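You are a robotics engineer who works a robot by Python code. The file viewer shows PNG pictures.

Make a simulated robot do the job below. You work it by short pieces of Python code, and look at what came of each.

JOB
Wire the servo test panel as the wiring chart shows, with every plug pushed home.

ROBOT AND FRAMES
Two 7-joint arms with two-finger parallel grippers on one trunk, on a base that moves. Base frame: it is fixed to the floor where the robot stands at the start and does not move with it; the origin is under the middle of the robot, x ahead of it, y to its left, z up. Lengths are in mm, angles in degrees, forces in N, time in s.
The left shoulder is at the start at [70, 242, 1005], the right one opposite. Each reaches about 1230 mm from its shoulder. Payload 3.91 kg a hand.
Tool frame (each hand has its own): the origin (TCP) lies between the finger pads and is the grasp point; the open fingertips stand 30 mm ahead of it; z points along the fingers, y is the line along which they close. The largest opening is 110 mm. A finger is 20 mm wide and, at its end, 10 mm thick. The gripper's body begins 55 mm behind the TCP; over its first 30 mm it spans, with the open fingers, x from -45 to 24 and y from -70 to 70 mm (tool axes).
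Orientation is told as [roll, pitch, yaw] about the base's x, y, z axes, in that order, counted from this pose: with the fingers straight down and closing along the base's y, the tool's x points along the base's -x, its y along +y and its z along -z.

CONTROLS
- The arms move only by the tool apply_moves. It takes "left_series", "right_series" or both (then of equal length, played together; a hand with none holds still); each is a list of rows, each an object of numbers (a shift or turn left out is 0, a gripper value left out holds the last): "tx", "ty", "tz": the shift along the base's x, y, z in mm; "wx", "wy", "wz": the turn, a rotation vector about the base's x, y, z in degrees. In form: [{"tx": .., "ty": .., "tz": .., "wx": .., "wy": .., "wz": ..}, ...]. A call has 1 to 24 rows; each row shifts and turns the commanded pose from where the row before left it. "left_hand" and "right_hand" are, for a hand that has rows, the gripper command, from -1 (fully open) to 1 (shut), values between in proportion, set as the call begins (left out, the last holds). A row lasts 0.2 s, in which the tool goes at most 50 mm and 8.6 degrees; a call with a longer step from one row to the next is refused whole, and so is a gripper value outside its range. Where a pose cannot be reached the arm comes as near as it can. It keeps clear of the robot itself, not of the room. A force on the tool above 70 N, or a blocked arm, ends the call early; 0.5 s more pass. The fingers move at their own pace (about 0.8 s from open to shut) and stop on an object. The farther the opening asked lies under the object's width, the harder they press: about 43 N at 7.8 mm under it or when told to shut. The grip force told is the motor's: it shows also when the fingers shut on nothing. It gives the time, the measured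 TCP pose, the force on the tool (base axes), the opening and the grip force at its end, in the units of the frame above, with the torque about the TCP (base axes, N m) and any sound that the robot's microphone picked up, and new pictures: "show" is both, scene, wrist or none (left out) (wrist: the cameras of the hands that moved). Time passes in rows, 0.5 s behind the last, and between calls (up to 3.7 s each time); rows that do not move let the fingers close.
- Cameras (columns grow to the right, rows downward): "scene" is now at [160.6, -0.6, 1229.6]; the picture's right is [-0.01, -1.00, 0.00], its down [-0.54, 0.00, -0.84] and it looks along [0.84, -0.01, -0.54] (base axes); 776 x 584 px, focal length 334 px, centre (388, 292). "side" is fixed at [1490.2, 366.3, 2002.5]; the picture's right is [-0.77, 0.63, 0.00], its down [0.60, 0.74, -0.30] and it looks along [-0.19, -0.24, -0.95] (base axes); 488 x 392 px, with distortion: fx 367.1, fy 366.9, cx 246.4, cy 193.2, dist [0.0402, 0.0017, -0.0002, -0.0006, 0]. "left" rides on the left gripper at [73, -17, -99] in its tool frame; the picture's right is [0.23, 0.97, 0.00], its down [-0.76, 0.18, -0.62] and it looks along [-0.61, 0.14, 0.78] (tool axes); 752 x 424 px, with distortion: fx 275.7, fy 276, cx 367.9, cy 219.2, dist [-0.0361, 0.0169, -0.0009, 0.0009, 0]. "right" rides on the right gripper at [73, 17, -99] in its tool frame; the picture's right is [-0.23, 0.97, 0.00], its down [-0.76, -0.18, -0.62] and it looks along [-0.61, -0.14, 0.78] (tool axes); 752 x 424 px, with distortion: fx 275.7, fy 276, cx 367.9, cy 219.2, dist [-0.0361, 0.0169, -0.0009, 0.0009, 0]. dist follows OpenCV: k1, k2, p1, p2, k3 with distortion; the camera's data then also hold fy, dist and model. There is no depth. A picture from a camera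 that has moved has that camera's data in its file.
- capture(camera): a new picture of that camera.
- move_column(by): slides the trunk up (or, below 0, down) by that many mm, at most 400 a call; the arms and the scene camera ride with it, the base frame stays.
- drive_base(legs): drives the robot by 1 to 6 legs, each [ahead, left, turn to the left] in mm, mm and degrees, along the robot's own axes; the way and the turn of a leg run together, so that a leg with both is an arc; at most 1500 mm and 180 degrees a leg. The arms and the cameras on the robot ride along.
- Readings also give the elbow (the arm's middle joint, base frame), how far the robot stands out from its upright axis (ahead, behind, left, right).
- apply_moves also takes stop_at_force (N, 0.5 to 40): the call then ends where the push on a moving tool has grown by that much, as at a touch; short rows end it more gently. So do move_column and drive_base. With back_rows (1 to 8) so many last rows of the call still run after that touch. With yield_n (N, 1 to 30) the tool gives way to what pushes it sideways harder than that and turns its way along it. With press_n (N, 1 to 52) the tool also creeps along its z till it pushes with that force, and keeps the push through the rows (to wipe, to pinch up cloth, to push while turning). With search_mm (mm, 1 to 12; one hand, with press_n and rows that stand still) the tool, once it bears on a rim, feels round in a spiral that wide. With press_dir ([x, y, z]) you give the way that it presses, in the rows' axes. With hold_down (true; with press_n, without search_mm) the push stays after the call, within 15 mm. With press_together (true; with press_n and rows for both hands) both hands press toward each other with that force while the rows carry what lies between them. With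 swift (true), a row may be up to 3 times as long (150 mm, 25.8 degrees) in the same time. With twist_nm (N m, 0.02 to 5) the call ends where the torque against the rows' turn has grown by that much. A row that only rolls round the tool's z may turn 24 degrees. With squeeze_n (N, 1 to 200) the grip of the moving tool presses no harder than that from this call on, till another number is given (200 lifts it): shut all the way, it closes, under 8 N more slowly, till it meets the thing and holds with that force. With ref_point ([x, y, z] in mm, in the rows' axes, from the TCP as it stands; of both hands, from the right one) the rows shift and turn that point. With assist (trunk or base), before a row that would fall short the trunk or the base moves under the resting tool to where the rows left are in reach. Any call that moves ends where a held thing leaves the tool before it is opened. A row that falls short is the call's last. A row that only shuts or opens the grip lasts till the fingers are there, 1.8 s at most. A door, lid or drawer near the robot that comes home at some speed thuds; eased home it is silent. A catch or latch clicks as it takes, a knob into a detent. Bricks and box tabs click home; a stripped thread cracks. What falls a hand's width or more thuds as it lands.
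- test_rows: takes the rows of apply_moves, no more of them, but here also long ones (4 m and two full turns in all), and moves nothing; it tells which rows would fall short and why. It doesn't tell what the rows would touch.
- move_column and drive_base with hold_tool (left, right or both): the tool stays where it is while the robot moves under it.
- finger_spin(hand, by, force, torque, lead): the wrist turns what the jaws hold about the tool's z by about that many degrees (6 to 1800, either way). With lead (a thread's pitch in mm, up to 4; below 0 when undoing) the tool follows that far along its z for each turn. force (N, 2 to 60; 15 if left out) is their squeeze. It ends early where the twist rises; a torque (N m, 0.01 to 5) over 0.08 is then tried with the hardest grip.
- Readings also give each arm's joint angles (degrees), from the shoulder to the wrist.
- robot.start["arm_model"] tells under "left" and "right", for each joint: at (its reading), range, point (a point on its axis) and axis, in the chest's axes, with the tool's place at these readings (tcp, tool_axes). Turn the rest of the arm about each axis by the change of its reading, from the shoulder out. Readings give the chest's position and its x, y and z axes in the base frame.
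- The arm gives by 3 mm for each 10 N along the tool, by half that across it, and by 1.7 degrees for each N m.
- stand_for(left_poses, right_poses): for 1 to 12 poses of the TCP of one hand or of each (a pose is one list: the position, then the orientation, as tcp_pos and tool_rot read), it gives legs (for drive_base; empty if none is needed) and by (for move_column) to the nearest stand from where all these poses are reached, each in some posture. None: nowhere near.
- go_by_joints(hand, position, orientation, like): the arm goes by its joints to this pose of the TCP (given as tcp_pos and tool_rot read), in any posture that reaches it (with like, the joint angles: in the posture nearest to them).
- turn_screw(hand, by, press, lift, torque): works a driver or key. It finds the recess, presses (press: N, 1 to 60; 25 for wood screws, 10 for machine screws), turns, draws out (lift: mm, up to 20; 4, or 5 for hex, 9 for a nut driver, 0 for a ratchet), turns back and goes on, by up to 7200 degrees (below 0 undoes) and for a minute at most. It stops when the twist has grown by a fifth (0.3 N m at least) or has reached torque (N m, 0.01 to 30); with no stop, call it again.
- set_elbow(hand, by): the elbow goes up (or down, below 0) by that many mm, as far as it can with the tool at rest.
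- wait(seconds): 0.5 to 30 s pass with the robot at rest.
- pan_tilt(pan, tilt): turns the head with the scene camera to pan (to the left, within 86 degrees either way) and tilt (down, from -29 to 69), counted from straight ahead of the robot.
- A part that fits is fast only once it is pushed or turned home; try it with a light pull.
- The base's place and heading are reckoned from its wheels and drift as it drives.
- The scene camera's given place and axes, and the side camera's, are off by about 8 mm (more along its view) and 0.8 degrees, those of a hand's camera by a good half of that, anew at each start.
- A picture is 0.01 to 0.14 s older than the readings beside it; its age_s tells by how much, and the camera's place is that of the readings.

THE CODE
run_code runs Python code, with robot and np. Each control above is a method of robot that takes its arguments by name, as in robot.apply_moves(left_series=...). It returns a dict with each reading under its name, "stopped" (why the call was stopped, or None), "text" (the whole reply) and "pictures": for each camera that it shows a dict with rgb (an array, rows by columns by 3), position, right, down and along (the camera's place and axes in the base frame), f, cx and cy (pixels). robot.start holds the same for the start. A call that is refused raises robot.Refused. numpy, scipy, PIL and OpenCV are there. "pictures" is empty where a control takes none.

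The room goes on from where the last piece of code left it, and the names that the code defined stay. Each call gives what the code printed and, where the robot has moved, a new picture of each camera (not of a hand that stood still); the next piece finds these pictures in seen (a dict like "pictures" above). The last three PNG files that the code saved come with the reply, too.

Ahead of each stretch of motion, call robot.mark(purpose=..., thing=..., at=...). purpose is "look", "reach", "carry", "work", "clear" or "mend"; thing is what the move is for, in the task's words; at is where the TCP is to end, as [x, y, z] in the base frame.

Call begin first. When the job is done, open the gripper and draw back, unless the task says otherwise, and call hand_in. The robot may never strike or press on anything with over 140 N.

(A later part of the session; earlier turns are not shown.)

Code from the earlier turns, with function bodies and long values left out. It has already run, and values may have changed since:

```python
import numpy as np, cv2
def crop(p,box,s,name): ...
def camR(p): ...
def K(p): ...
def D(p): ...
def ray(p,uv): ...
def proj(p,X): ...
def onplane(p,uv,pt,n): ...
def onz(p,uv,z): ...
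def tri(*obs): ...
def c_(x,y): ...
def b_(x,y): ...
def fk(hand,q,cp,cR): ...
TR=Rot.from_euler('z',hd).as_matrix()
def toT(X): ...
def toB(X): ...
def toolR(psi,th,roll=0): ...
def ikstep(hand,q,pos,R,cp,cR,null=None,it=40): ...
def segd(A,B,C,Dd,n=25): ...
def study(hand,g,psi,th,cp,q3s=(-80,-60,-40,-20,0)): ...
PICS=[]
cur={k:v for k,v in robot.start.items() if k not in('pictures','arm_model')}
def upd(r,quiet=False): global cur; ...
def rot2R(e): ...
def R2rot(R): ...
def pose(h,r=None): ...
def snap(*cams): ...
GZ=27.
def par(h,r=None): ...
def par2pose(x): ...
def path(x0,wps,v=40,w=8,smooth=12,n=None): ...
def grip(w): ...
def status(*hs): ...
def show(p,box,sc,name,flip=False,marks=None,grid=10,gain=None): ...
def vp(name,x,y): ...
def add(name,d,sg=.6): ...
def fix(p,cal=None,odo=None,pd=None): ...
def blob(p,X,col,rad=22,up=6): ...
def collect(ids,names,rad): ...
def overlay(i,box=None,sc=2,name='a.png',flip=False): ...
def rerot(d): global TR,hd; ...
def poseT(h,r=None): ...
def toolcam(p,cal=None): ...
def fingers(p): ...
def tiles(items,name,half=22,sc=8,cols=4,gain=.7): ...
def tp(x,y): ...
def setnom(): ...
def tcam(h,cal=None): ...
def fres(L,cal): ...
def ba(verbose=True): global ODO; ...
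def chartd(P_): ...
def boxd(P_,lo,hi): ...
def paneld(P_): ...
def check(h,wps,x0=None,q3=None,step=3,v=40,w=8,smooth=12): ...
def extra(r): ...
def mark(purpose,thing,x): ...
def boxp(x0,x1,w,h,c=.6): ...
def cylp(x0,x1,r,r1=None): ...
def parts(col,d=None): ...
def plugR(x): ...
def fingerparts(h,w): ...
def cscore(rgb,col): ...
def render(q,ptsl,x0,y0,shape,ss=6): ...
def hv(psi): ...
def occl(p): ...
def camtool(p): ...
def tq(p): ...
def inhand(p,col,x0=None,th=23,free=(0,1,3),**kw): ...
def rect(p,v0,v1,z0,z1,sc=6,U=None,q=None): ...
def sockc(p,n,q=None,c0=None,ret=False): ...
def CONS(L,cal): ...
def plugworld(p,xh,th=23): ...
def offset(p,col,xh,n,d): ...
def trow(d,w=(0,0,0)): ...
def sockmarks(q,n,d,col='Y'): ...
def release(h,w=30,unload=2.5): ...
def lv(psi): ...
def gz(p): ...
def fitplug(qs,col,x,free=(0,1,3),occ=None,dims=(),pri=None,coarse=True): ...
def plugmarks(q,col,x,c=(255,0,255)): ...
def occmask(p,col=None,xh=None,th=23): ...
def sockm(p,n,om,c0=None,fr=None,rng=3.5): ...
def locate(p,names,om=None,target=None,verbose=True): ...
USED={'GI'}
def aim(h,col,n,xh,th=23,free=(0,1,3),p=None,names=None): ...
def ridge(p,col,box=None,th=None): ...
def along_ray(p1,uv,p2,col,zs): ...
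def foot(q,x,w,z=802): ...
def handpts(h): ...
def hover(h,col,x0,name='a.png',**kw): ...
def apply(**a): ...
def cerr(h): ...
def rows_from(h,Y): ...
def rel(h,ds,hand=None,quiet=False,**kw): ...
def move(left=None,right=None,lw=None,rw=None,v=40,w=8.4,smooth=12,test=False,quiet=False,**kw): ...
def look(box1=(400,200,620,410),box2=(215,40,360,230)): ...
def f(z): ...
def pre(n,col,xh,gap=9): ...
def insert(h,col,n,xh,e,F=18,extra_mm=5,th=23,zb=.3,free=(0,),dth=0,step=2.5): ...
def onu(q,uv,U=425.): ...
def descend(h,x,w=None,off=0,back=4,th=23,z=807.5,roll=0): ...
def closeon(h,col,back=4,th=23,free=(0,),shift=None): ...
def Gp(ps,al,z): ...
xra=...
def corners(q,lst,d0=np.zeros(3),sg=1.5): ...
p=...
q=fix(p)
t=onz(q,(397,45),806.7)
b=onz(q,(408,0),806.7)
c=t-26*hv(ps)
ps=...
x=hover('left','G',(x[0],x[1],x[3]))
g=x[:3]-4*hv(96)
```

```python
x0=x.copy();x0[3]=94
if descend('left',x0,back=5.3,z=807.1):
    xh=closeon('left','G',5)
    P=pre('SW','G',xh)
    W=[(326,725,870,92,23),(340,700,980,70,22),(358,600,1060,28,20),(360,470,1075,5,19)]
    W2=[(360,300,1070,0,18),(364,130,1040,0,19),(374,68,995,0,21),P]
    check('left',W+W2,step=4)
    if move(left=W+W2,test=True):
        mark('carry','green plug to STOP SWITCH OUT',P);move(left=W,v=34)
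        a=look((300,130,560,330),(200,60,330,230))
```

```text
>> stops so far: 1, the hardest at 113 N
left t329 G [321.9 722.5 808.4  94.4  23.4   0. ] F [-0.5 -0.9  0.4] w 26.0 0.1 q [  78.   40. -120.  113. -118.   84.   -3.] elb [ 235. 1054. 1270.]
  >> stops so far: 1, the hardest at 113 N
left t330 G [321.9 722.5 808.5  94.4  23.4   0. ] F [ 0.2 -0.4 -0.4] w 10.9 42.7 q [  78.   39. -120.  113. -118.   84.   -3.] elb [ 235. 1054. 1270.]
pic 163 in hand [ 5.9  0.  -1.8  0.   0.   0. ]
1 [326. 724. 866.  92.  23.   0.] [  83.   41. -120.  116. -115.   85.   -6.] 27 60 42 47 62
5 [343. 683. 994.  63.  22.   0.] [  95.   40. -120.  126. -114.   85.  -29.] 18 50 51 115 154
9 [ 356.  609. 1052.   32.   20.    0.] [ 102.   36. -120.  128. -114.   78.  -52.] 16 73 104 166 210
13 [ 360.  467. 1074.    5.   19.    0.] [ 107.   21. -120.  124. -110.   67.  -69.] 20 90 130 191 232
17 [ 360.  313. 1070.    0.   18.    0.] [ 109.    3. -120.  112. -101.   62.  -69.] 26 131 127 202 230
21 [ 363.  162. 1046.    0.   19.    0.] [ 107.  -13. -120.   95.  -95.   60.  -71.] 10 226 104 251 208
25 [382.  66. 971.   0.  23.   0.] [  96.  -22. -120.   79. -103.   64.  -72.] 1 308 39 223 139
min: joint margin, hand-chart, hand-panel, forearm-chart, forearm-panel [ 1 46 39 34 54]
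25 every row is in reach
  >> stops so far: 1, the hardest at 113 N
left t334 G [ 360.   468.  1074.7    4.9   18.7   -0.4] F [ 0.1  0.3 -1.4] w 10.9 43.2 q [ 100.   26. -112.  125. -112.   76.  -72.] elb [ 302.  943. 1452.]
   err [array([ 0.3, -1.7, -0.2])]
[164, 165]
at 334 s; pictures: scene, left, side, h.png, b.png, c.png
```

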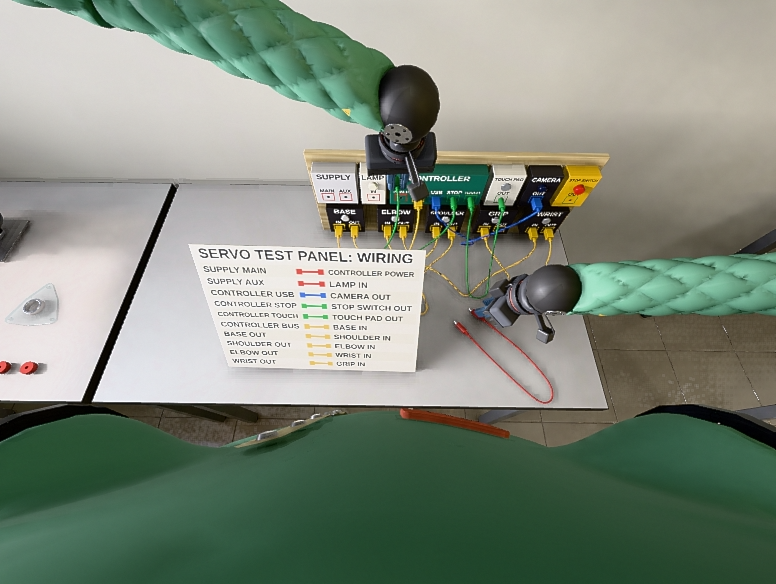

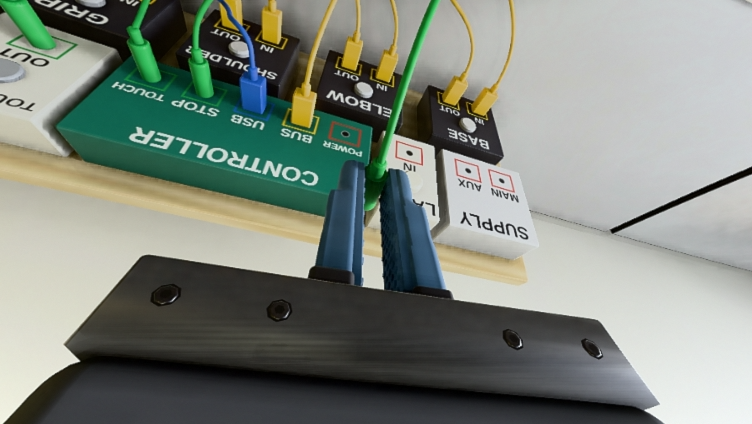

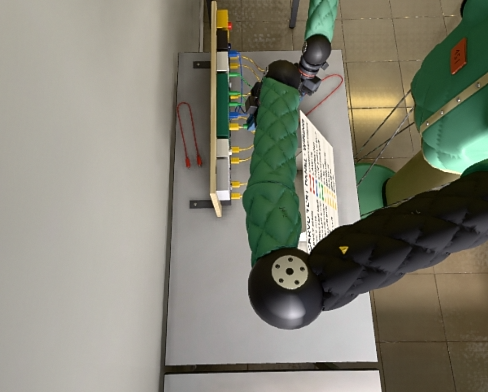

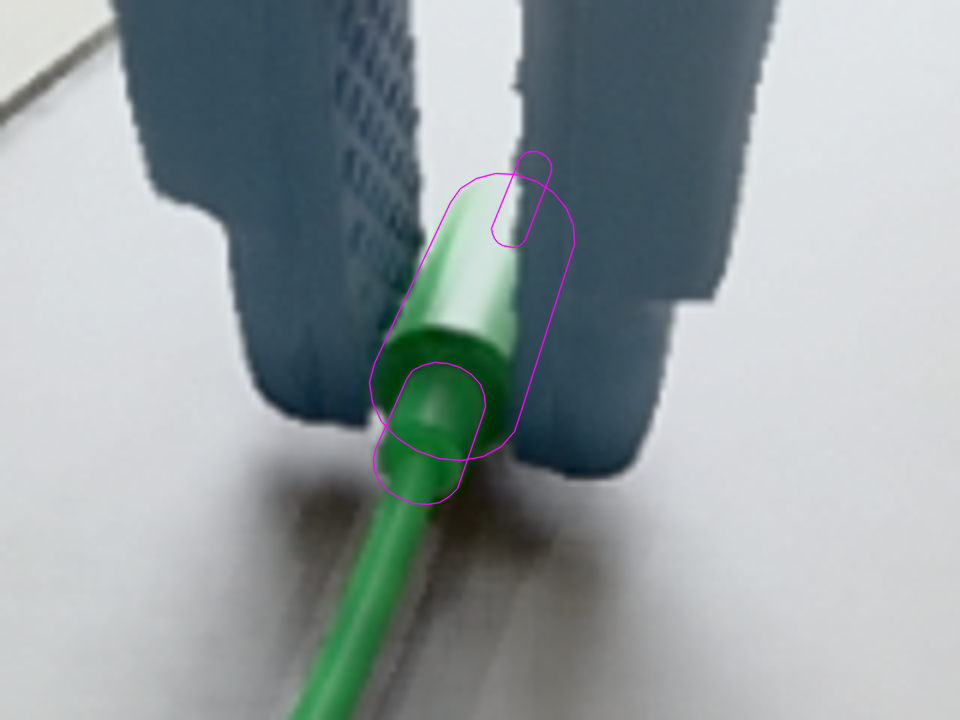

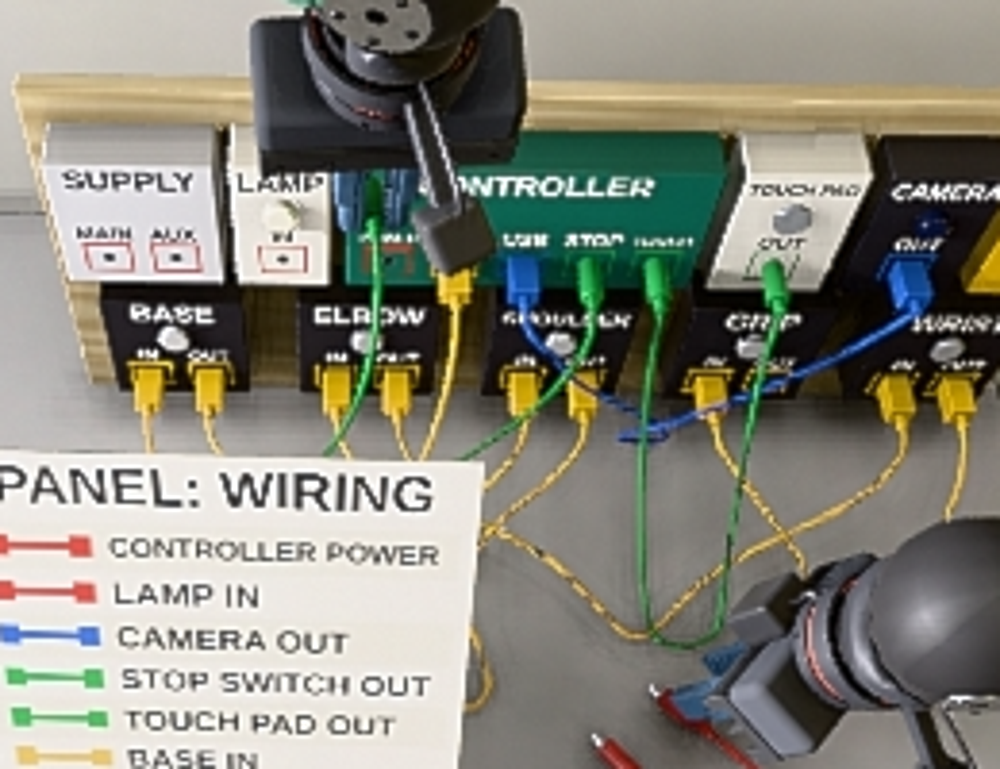

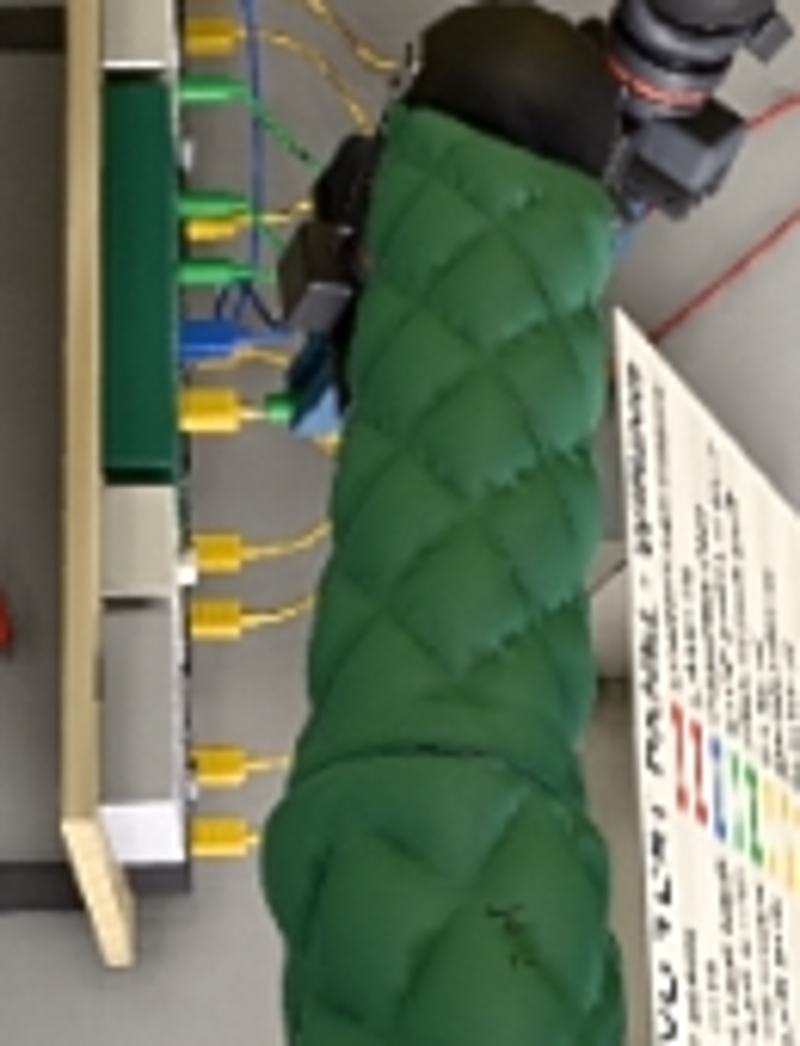

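```python
move(left=[(360,250,1068,0,18)],v=30)
a=look((360,130,620,330),(200,40,330,210))
```

```text
>> stops so far: 1, the hardest at 113 N
left t336 G [ 362.1  252.  1068.8    0.1   18.     0.2] F [ 0.2 -0.2 -0.3] w 10.9 42.8 q [  96.    3. -107.  107. -108.   78.  -73.] elb [ 348.  731. 1427.]
   err [array([1.8, 1.6, 0.7])]
[166, 167]
at 337 s; pictures: scene, left, side, b.png, c.png
```

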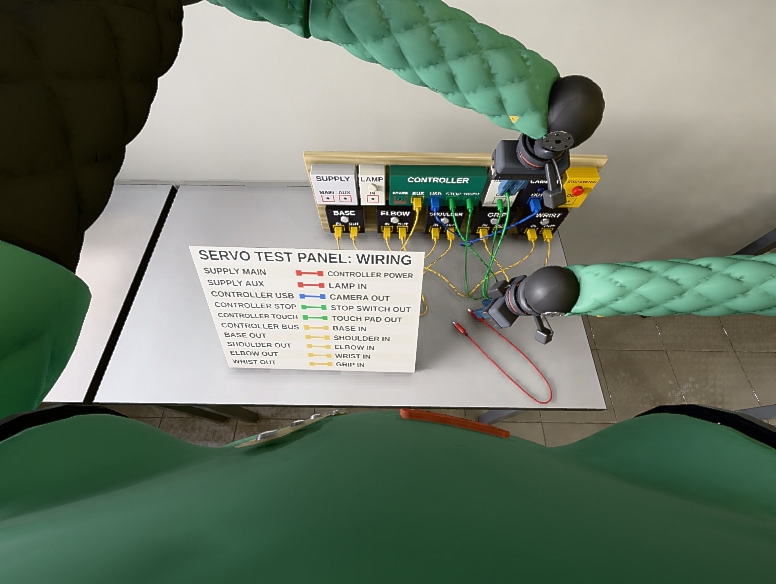

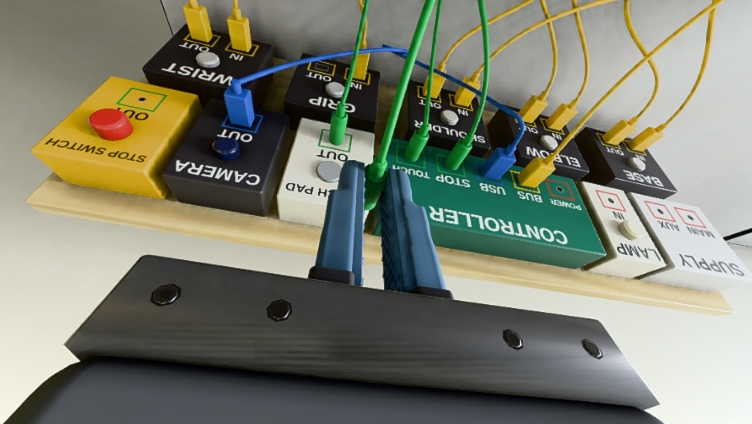

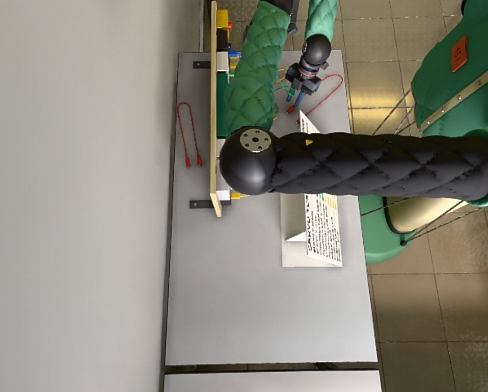

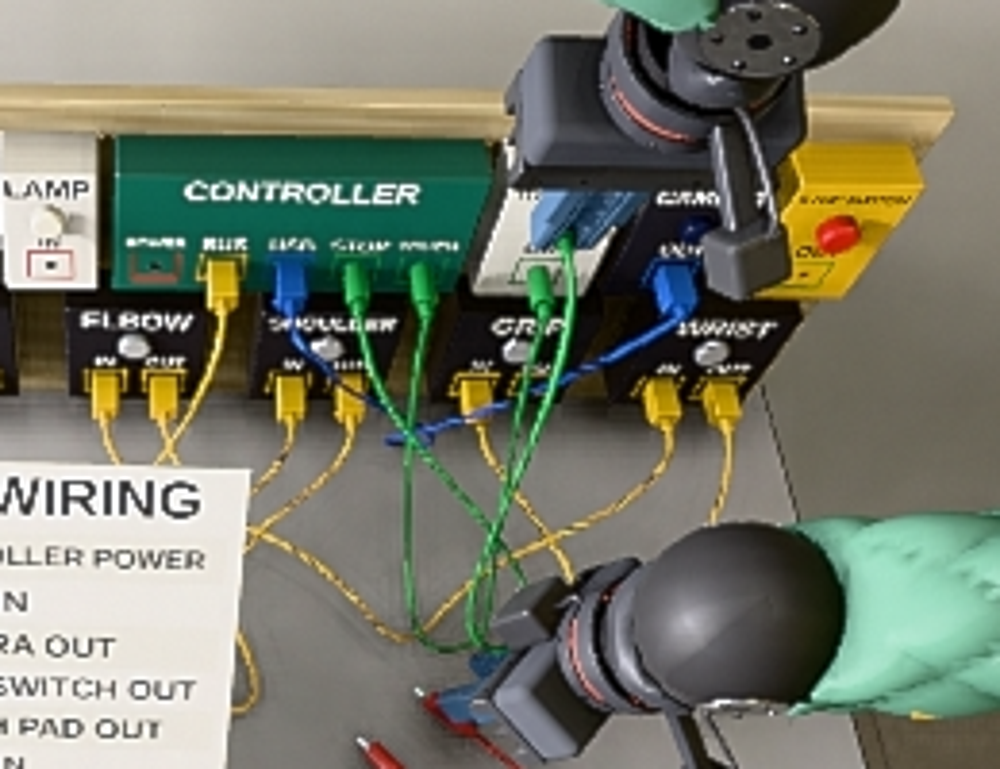

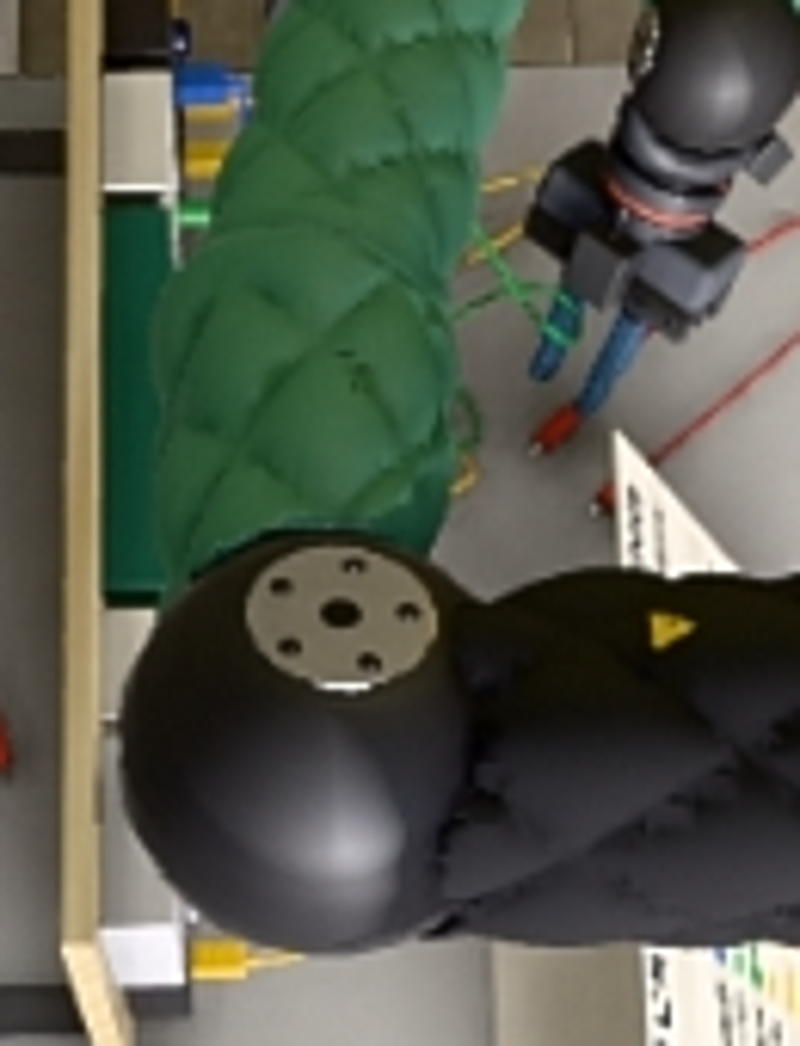

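```python
W2=[(366,130,1040,0,19),(374,68,995,0,21),P]
if move(left=W2,test=True):
    move(left=W2,v=32)
    xh,e=aim('left','G','SW',xh,free=(0,1))
    print(inhand(PICS[-1],'G',xh,coarse=False,free=(0,1,3,4))[0])
    a=look((420,130,640,340),(200,0,330,150))
```

```text
7 every row is in reach
  >> stops so far: 1, the hardest at 113 N
left t339 G [381.9  66.6 972.3   0.1  23.2  -0.2] F [-0.1 -0.1  0. ] w 10.9 43.0 q [  88.  -17. -111.   82. -113.   74.  -74.] elb [ 317.  544. 1354.]
   err [array([-0.7,  0.7,  0.6])]
pic 168 in hand [ 5.8  0.2 -1.8  0.   0.   0. ]
    SW [-0.38, 0.25] score 0.97 vis 8 5
panel shift [0.13, -0.35, 0.17]
tip [414.9  66.6 970.7] socket-tip [10.22, -1.18, -1.27] plug ypr [-0.  -0.1 -0.3]
[ 4.8  0.7 -1.8  1.6 -2.8  0. ]
[169, 170]
at 340 s; pictures: scene, left, side, a.png, b.png, c.png
```

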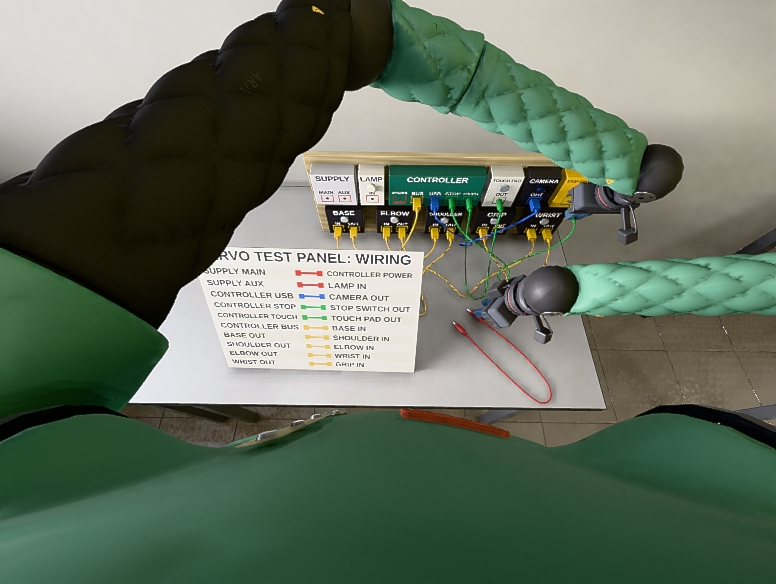

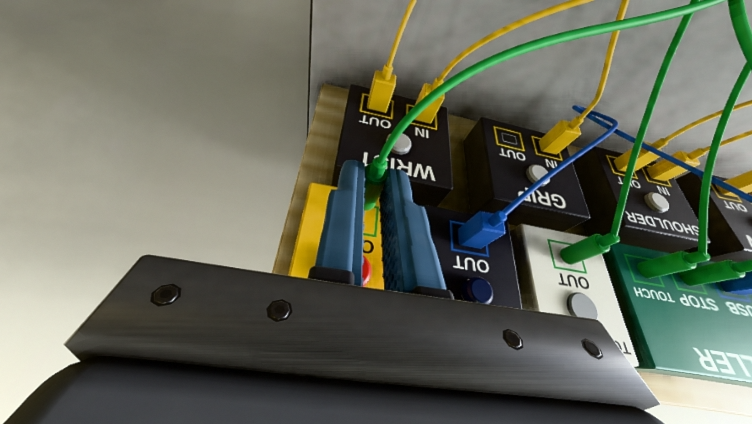

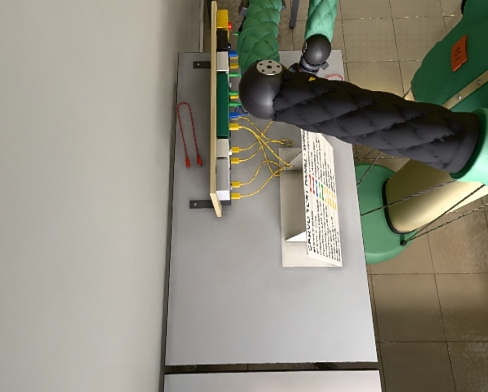

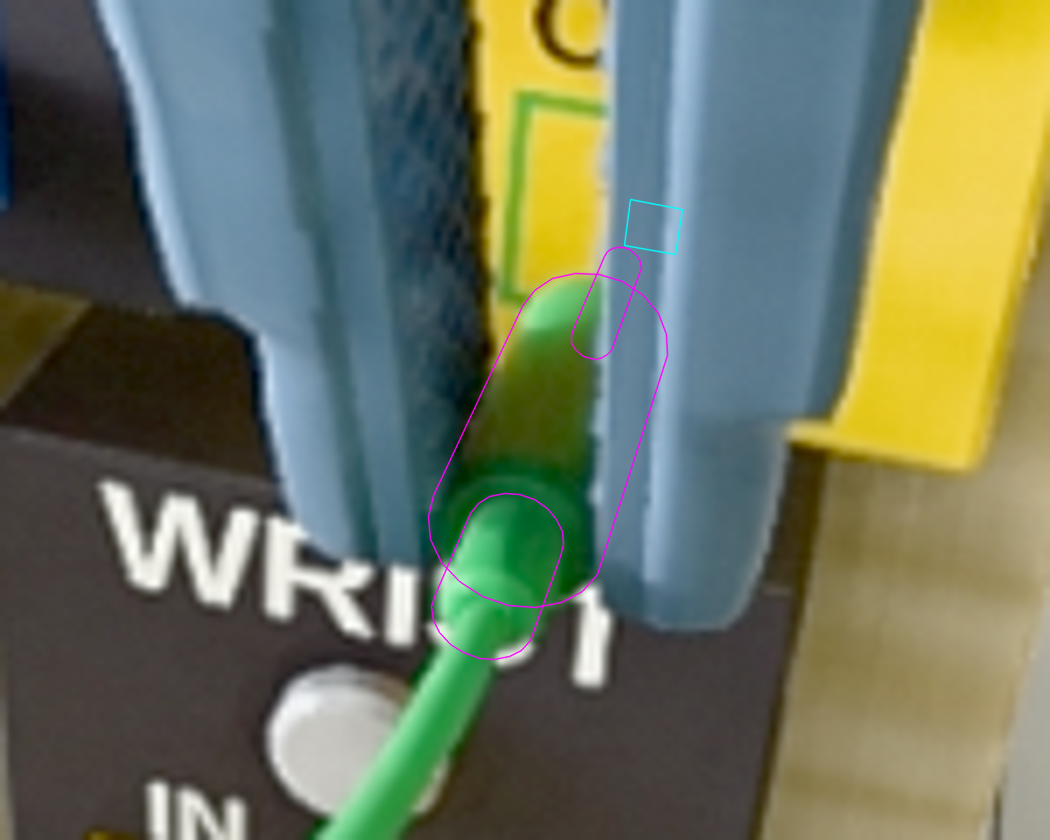

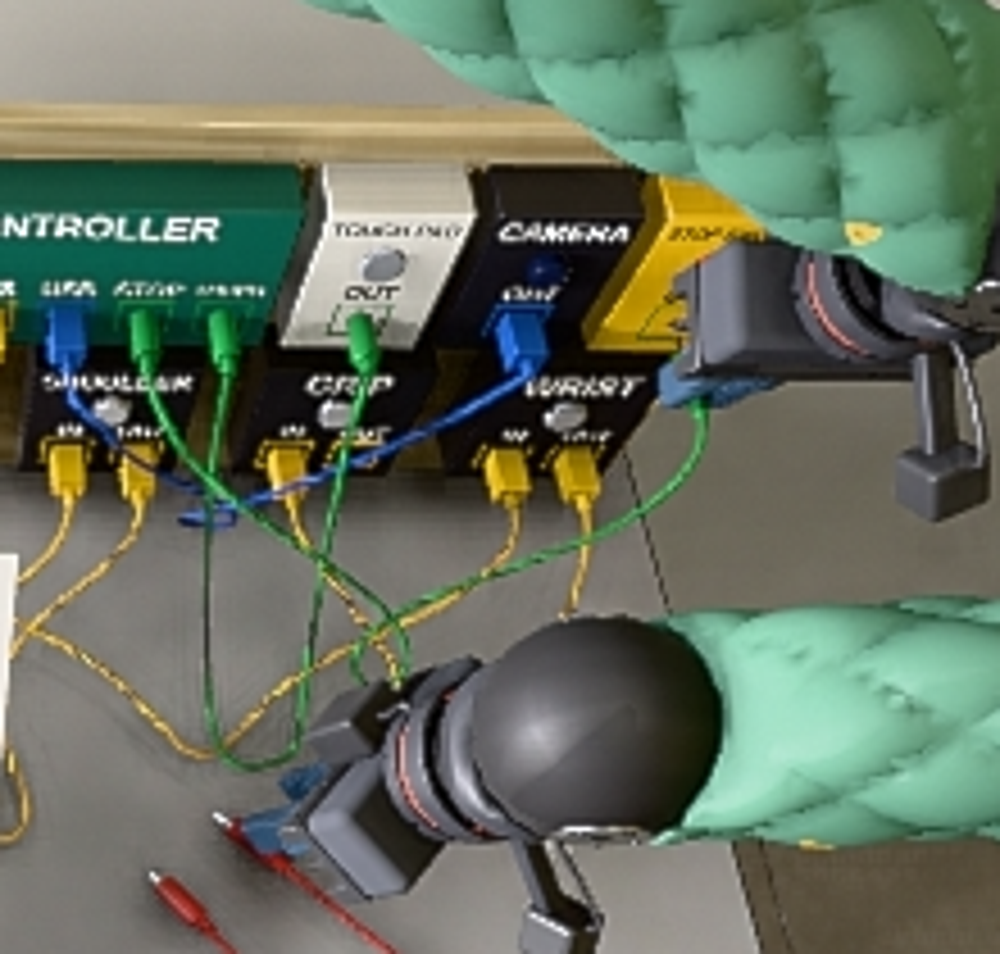

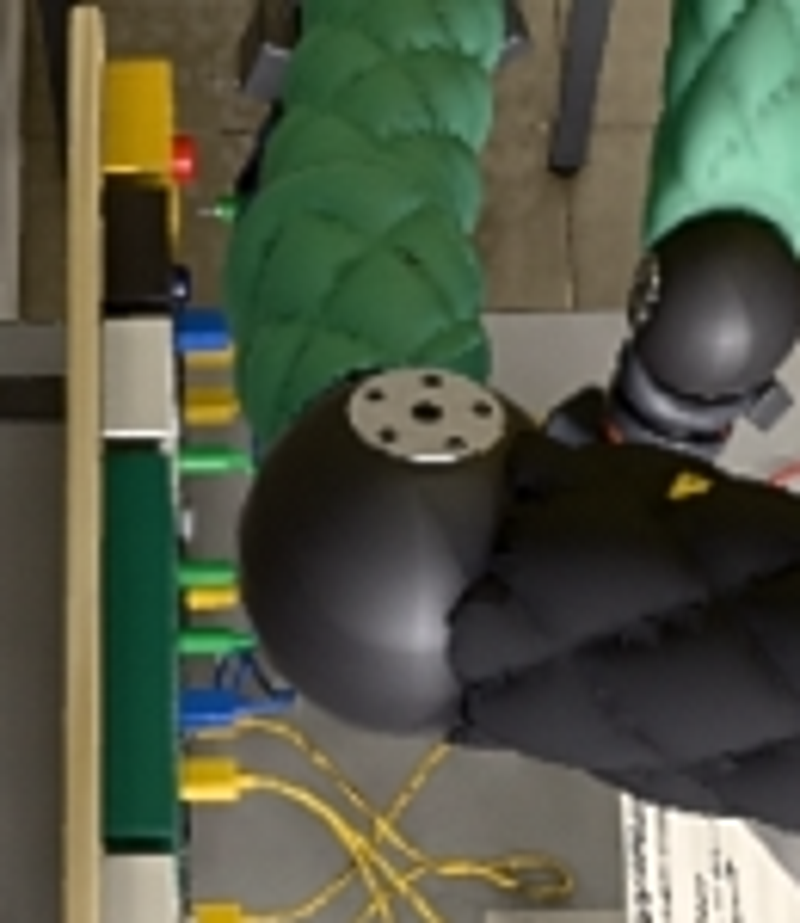

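```python
e+=np.array([0,.15,.5])
xh,e=insert('left','G','SW',xh,e,zb=.2,extra_mm=4)
```

```text
>> heard: snap
  >> stops so far: 1, the hardest at 113 N
left t342 G [403.7  66.  971.9   0.2  22.5   0.4] F [-12.6   6.5   2.7] w 10.9 43.4 q [  88.  -18. -111.   78. -112.   73.  -77.] elb [ 318.  539. 1350.]
moved [21.8 -0.6 -0.4  0.1 -0.7  0.6] expected 23.52471100533869 torque [0.13, 0.22, 0.21]
pic 171 in hand [ 5.4  0.2 -1.8  0.   0.   0. ]
no socket found
tip [437.3  66.3 970.1] socket-tip [-12.26, -0.5, -0.83] plug ypr [0.  0.5 0.3]
at 342 s; pictures: scene, left, side, a.png
```

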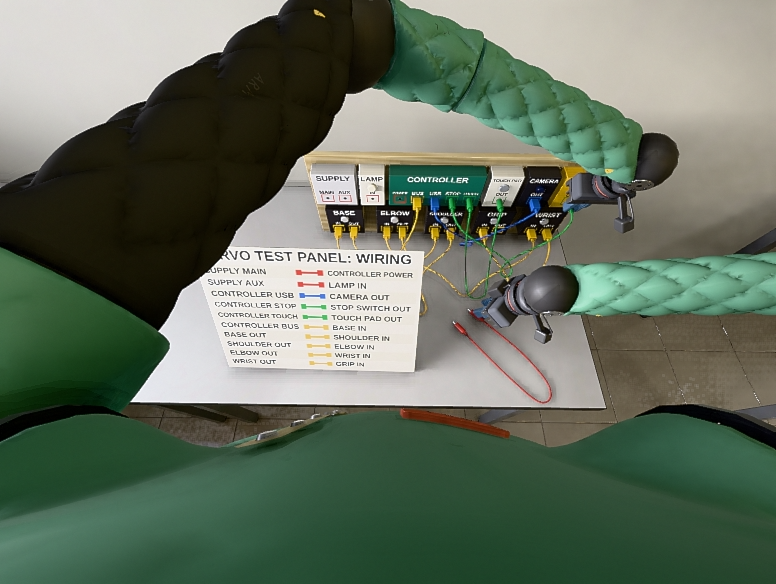

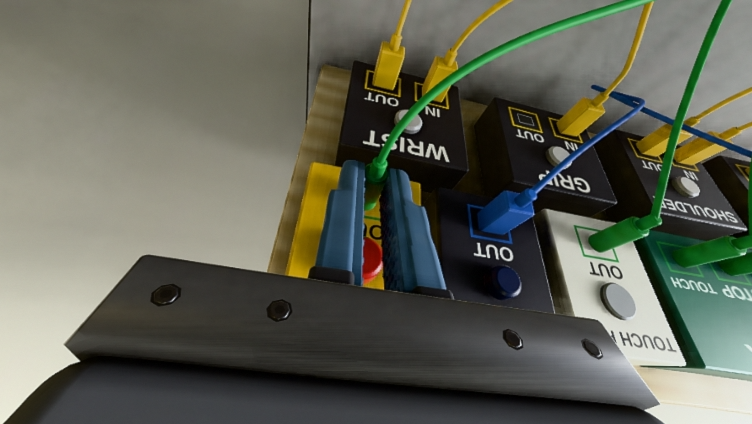

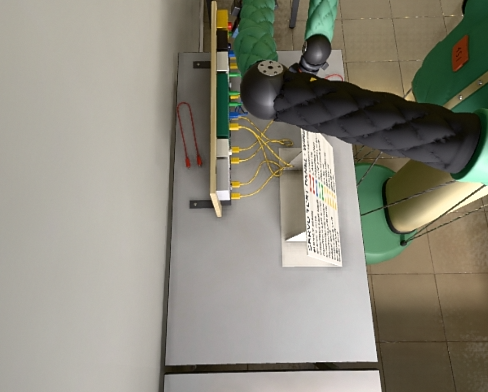

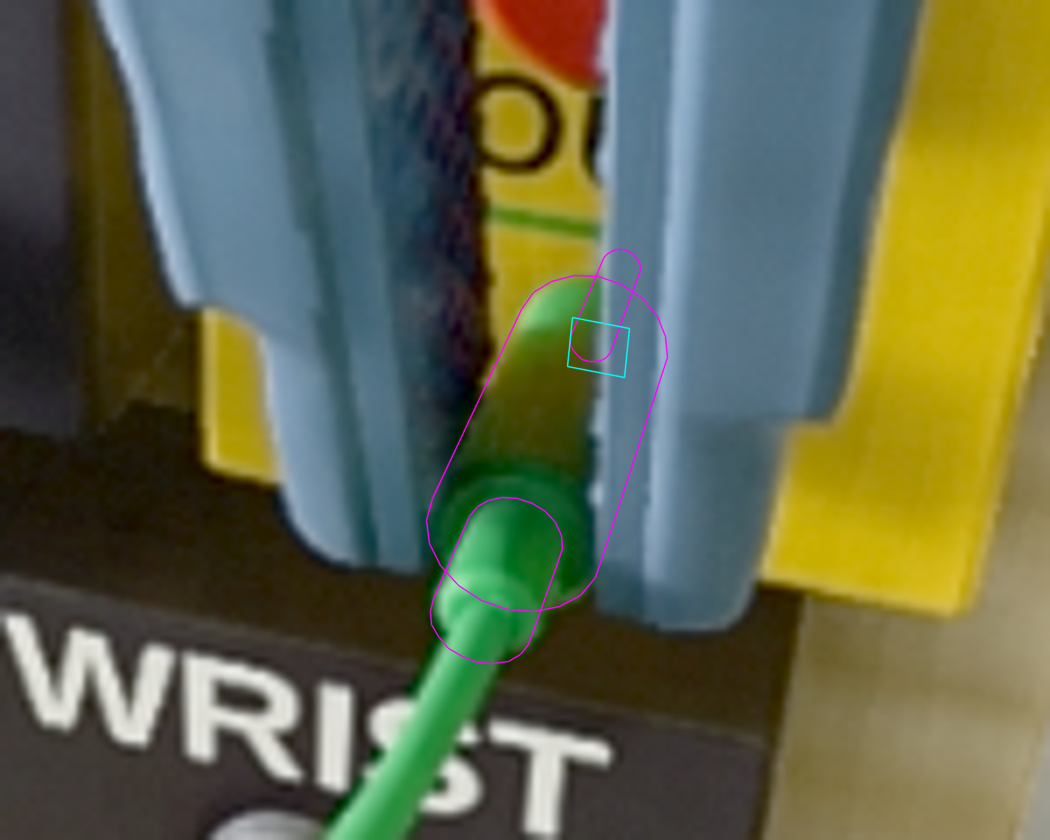

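```python
USED.add('SW')
xra=hover('right','R',(xra[0],xra[1],xra[3]),name='b.png')
p=PICS[-1];xrb=fitplug([fix(p)],'R',(170,307,806.7,40));print(xrb)
def sink(h,z=807.0):
    dz=z-par(h)[2];return np.array([0,0,max(dz,-2.)]) if dz<-.5 and cur[h+'_ft_force'][2]<1 else None
g=xra[:3]-4*hv(xra[3]);mark('reach','plug of the near red lead',(g[0],g[1],807,xra[3],23))
if descend('right',xra,back=4,z=807.0): xhr=closeon('right','R',4,shift=sink('right'))
```

```text
pic 172 plug [206.  266.  806.7  47.4   0.    0. ]
[170.4 307.6 806.7  40.9   0.    0. ]
  >> stops so far: 1, the hardest at 113 N
right t344 G [201.9 263.4 806.5  47.3  23.    0. ] F [-0.1 -0.1  0.7] w 22.8 0.0 q [  61.   65. -114.  132. -154.   47. -136.] elb [  46. -225. 1248.]
  >> stops so far: 1, the hardest at 113 N
right t345 G [202.  263.3 806.5  47.2  22.9  -0.1] F [ 0.  -0.2  0. ] w 10.9 43.0 q [  61.   65. -114.  132. -154.   47. -136.] elb [  46. -225. 1248.]
pic 173 in hand [ 4.4  0.  -0.2  0.   0.   0. ]
at 345 s; pictures: scene, right, side, b.png, h.png
```

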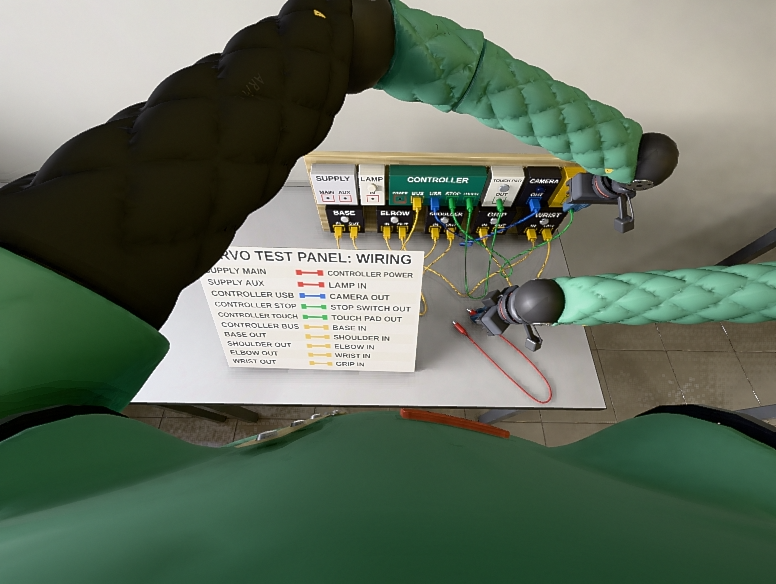

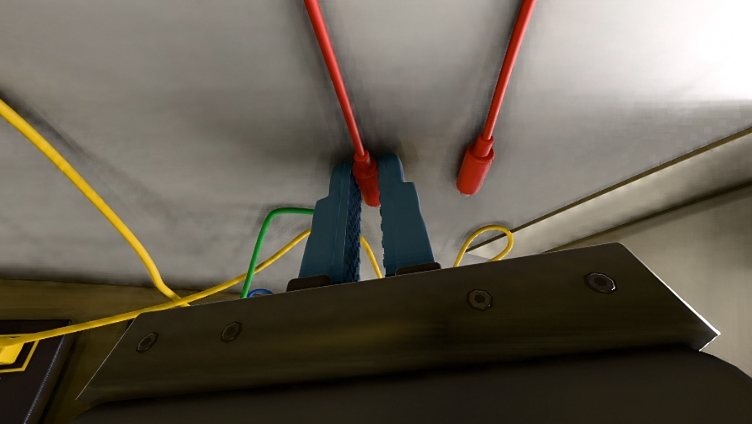

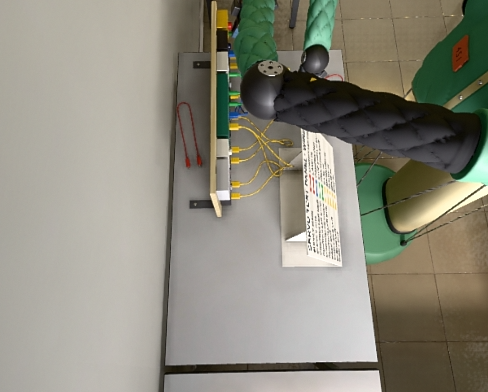

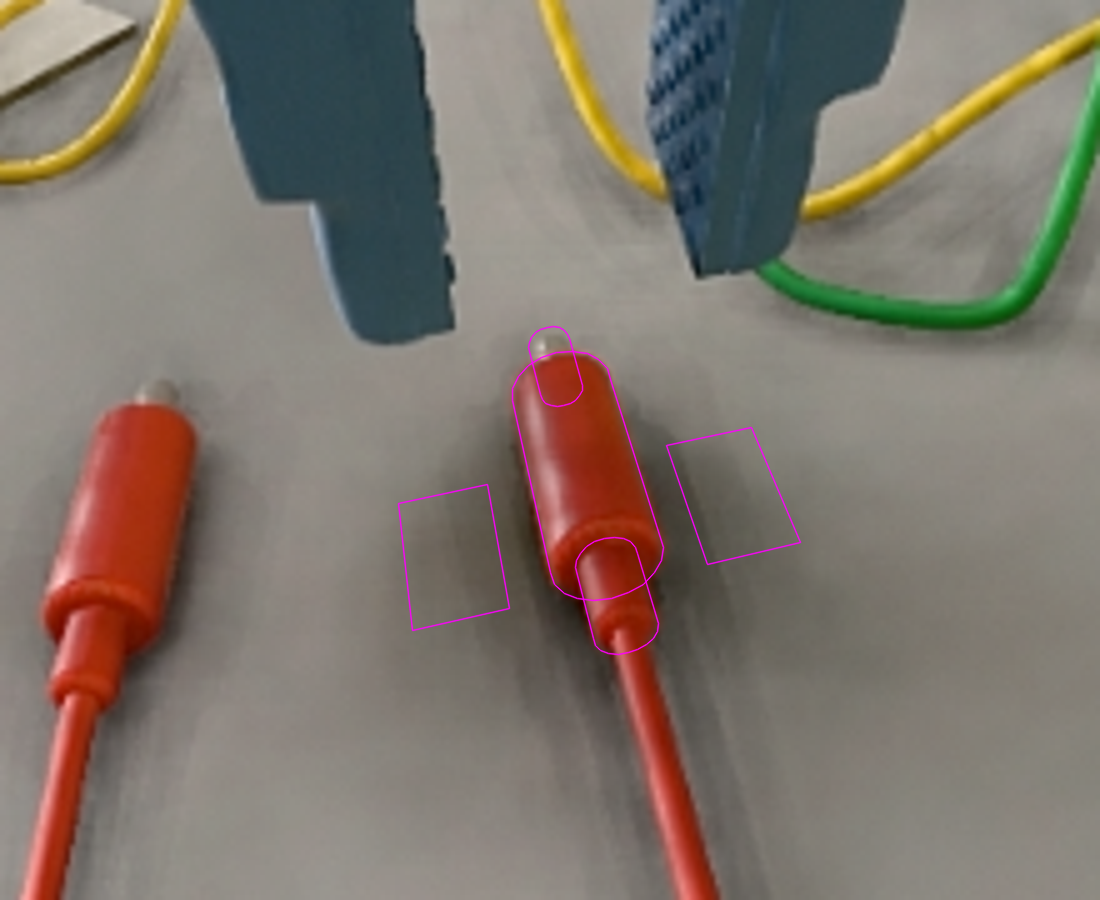

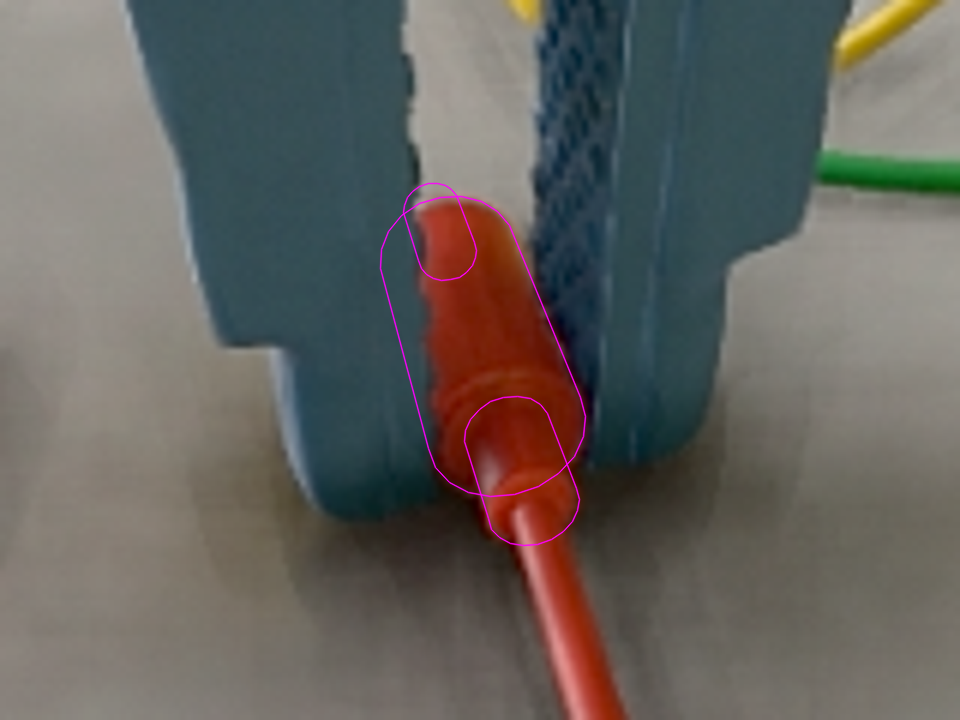

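```python
g=xrb[:3]-4*hv(xrb[3])
WL=[(386,66,1000,0,19),(362,130,1060,0,18),(330,300,1070,15,20),(230,322,980,35,23),(g[0]+3,g[1]+2,880,41,23),(g[0],g[1],850,41,23)]
WR=[(203,245,828,44,23),(210,170,862,22,23),(222,100,900,5,23),(222,100,900.1,5,23)]
check('left',WL+[(g[0],g[1],807,41,23)],step=2);check('right',WR,step=3)
print(move(left=WL,right=WR,test=True))
```

```text
0 [393.  67. 988.   0.  20.   0.] [  89.  -18. -111.   78. -108.   72.  -78.] 5 314 40 207 139
2 [ 369.  111. 1042.    0.   18.    0.] [  97.  -13. -111.   89. -102.   71.  -75.] 10 273 98 246 195
4 [ 353.  180. 1063.    4.   19.    0.] [  99.   -7. -111.   99. -102.   73.  -67.] 16 212 122 239 221
6 [ 338.  257. 1067.   11.   19.    0.] [ 100.    0. -111.  108. -105.   76.  -59.] 23 148 130 211 232
8 [ 305.  306. 1047.   20.   21.    0.] [  96.    3. -111.  114. -109.   82.  -47.] 26 92 130 171 232
10 [248. 318. 996.  31.  22.   0.] [  88.    2. -111.  117. -113.   91.  -31.] 24 51 147 118 226
12 [203. 315. 934.  38.  23.   0.] [  78.    1. -111.  116. -120.   98.  -23.] 17 52 181 57 176
14 [169. 306. 865.  41.  23.   0.] [  67.    0. -111.  112. -128.  102.  -21.] 13 62 212 -4 124
16 [167. 305. 807.  41.  23.   0.] [  60.    1. -111.  108. -135.  102.  -25.] 13 64 214 -46 120
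min: joint margin, hand-chart, hand-panel, forearm-chart, forearm-panel [  5  46  40 -46 118]
0 [203. 251. 820.  45.  23.  -0.] [  62.   66. -114.  132. -153.   47. -135.] 11 123 176 210 237
3 [210. 175. 860.  24.  23.   0.] [  65.   75. -114.  136. -154.   51. -119.] 8 188 185 265 253
6 [222. 100. 900.   5.  23.   0.] [  70.   83. -113.  137. -150.   55. -108.] 7 259 190 315 260
min: joint margin, hand-chart, hand-panel, forearm-chart, forearm-panel [  7 123 176 210 237]
16 every row is in reach
True
at 345 s; pictures: scene, side
```

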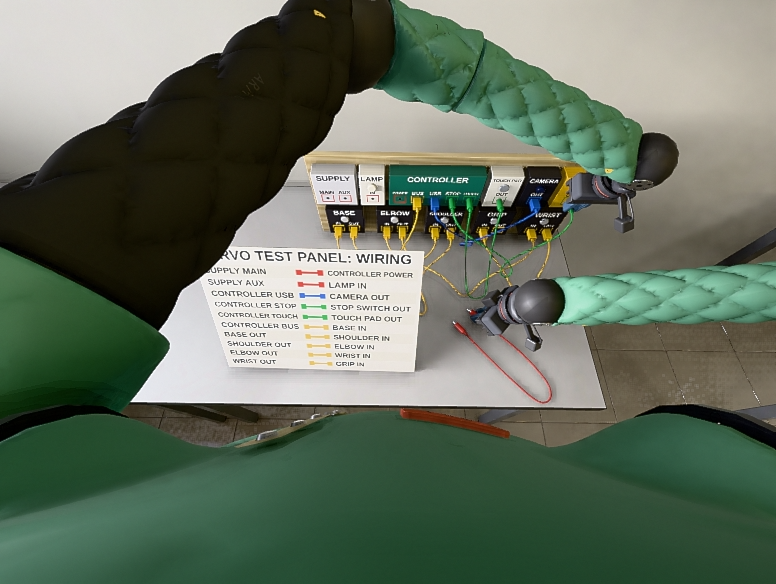

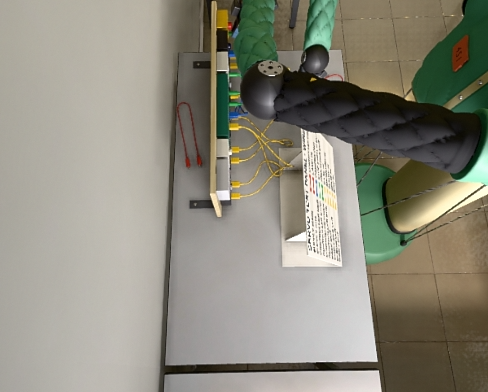

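```python
for q3 in(-125,-135,-143):
    print(q3);check('left',WL+[(g[0],g[1],807,41,23)],step=100,q3=q3)
for v in(260,220,180):
  for q3 in(-111,-130):
    print(v,q3);check('left',[(330,300,1070,15,20),(165,v,900,45,23),(165,v,807,45,23)],step=100,q3=q3)
```

```text
-125
16 [167. 305. 807.  41.  23.   0.] [  76.   -7. -125.  108. -121.   86.  -13.] 16 64 214 -10 154
min: joint margin, hand-chart, hand-panel, forearm-chart, forearm-panel [ -1  46  40 -10 147]
-135
16 [167. 305. 807.  41.  23.   0.] [  88.  -17. -135.  108. -112.   71.   -6.] 6 64 214 39 196
min: joint margin, hand-chart, hand-panel, forearm-chart, forearm-panel [ -8  46  40  39 153]
-143
16 [167. 305. 807.  41.  23.   0.] [  99.  -28. -143.  108. -103.   56.   -0.] -5 64 214 84 229
min: joint margin, hand-chart, hand-panel, forearm-chart, forearm-panel [-21  46  40  84 158]
260 -111
15 [165. 260. 807.  45.  23.   0.] [  61.   -4. -111.  102. -131.  101.  -21.] 14 110 214 -43 113
min: joint margin, hand-chart, hand-panel, forearm-chart, forearm-panel [  7  83  31 -43 113]
260 -130
15 [165. 260. 807.  45.  23.   0.] [  83.  -17. -130.  102. -111.   77.   -7.] 6 110 214 44 185
min: joint margin, hand-chart, hand-panel, forearm-chart, forearm-panel [ -3  83  31  44 141]
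220 -111
16 [165. 220. 807.  45.  23.   0.] [  61.   -8. -111.   98. -130.  101.  -22.] 14 150 214 -40 119
min: joint margin, hand-chart, hand-panel, forearm-chart, forearm-panel [  7 102  31 -40 119]
220 -130
16 [165. 220. 807.  45.  23.   0.] [  84.  -21. -130.   98. -107.   76.   -9.] 2 150 214 70 194
min: joint margin, hand-chart, hand-panel, forearm-chart, forearm-panel [ -4 102  31  70 141]
180 -111
16 [165. 180. 807.  45.  23.   0.] [  61.  -12. -111.   93. -128.  100.  -22.] 11 189 214 -34 128
min: joint margin, hand-chart, hand-panel, forearm-chart, forearm-panel [  7 110  31 -34 128]
180 -130
16 [165. 180. 807.  45.  23.   0.] [  84.  -25. -130.   93. -104.   75.  -10.] -2 189 214 95 202
min: joint margin, hand-chart, hand-panel, forearm-chart, forearm-panel [ -8 110  31  95 141]
at 345 s; pictures: none, as the robot has not moved
```

```python
WL=[(386,66,1000,0,19),(362,130,1060,0,18),(330,295,1070,15,20),(230,316,1000,35,23),(180,308,945,41,23)]
check('left',WL,step=100,q3=-98)
if move(left=WL,right=WR,test=True):
    mark('clear','green plug in STOP SWITCH OUT',WL[0]);release('left',23,unload=3)
    mark('reach','second plug of the near red lead',(g[0],g[1],807,41,23));move(left=WL,right=WR,v=36)
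    a=look((420,230,640,420),(230,20,380,170))
    q=np.array(cur['left_joint angles']);cp=toT(cur['chest position']);cR=TR.T@np.array(cur['chest axes']).T;xx=par('left');R=toolR(*xx[3:])
    for q3 in(q[2],-125,-130,-135):
        qq=q.copy()
        for k in np.linspace(q[2],q3,8):qq,e_,m=ikstep('left',qq,xx[:3]-GZ*R[:,2],R,cp,cR,k)
        print(q3,qq.round(),fk('left',qq,cp,cR)[2][3].round())
```

```text
13 [180. 308. 945.  41.  23.   0.] [  61.    3.  -98.  116. -130.  115.  -28.] 0 73 202 14 125
min: joint margin, hand-chart, hand-panel, forearm-chart, forearm-panel [  0  57  40  14 125]
14 every row is in reach
  >> stops so far: 1, the hardest at 113 N
  >> stops so far: 1, the hardest at 113 N
left t350 G [182.  308.3 943.2  41.3  23.2   0. ] F [ 0.7 -0.7  1.1] w 23.1 0.0 q [  85.   -4. -115.  117. -112.   94.  -13.] elb [ 346.  663. 1321.]
right t350 G [220.9  99.8 898.8   5.2  22.9   0.2] F [0.9 0.3 0.6] w 10.9 42.5 q [  62.   84. -105.  138. -150.   56. -110.] elb [ -99. -290. 1329.]
   err [array([ 1.8,  0.3, -1.7]), array([-0.9, -0.3, -1.1])]
[174, 175]
-114.6 [  85.   -4. -115.  117. -112.   93.  -14.] [ 345.  662. 1318.]
-125 [ 101.  -13. -125.  117. -102.   75.   -9.] [ 328.  581. 1456.]
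-130 [ 109.  -19. -130.  117.  -97.   64.   -7.] [ 294.  525. 1523.]
-135 [ 120.  -28. -135.  117.  -90.   49.   -6.] [ 230.  451. 1588.]
at 350 s; pictures: scene, right, left, side, b.png, c.png
```

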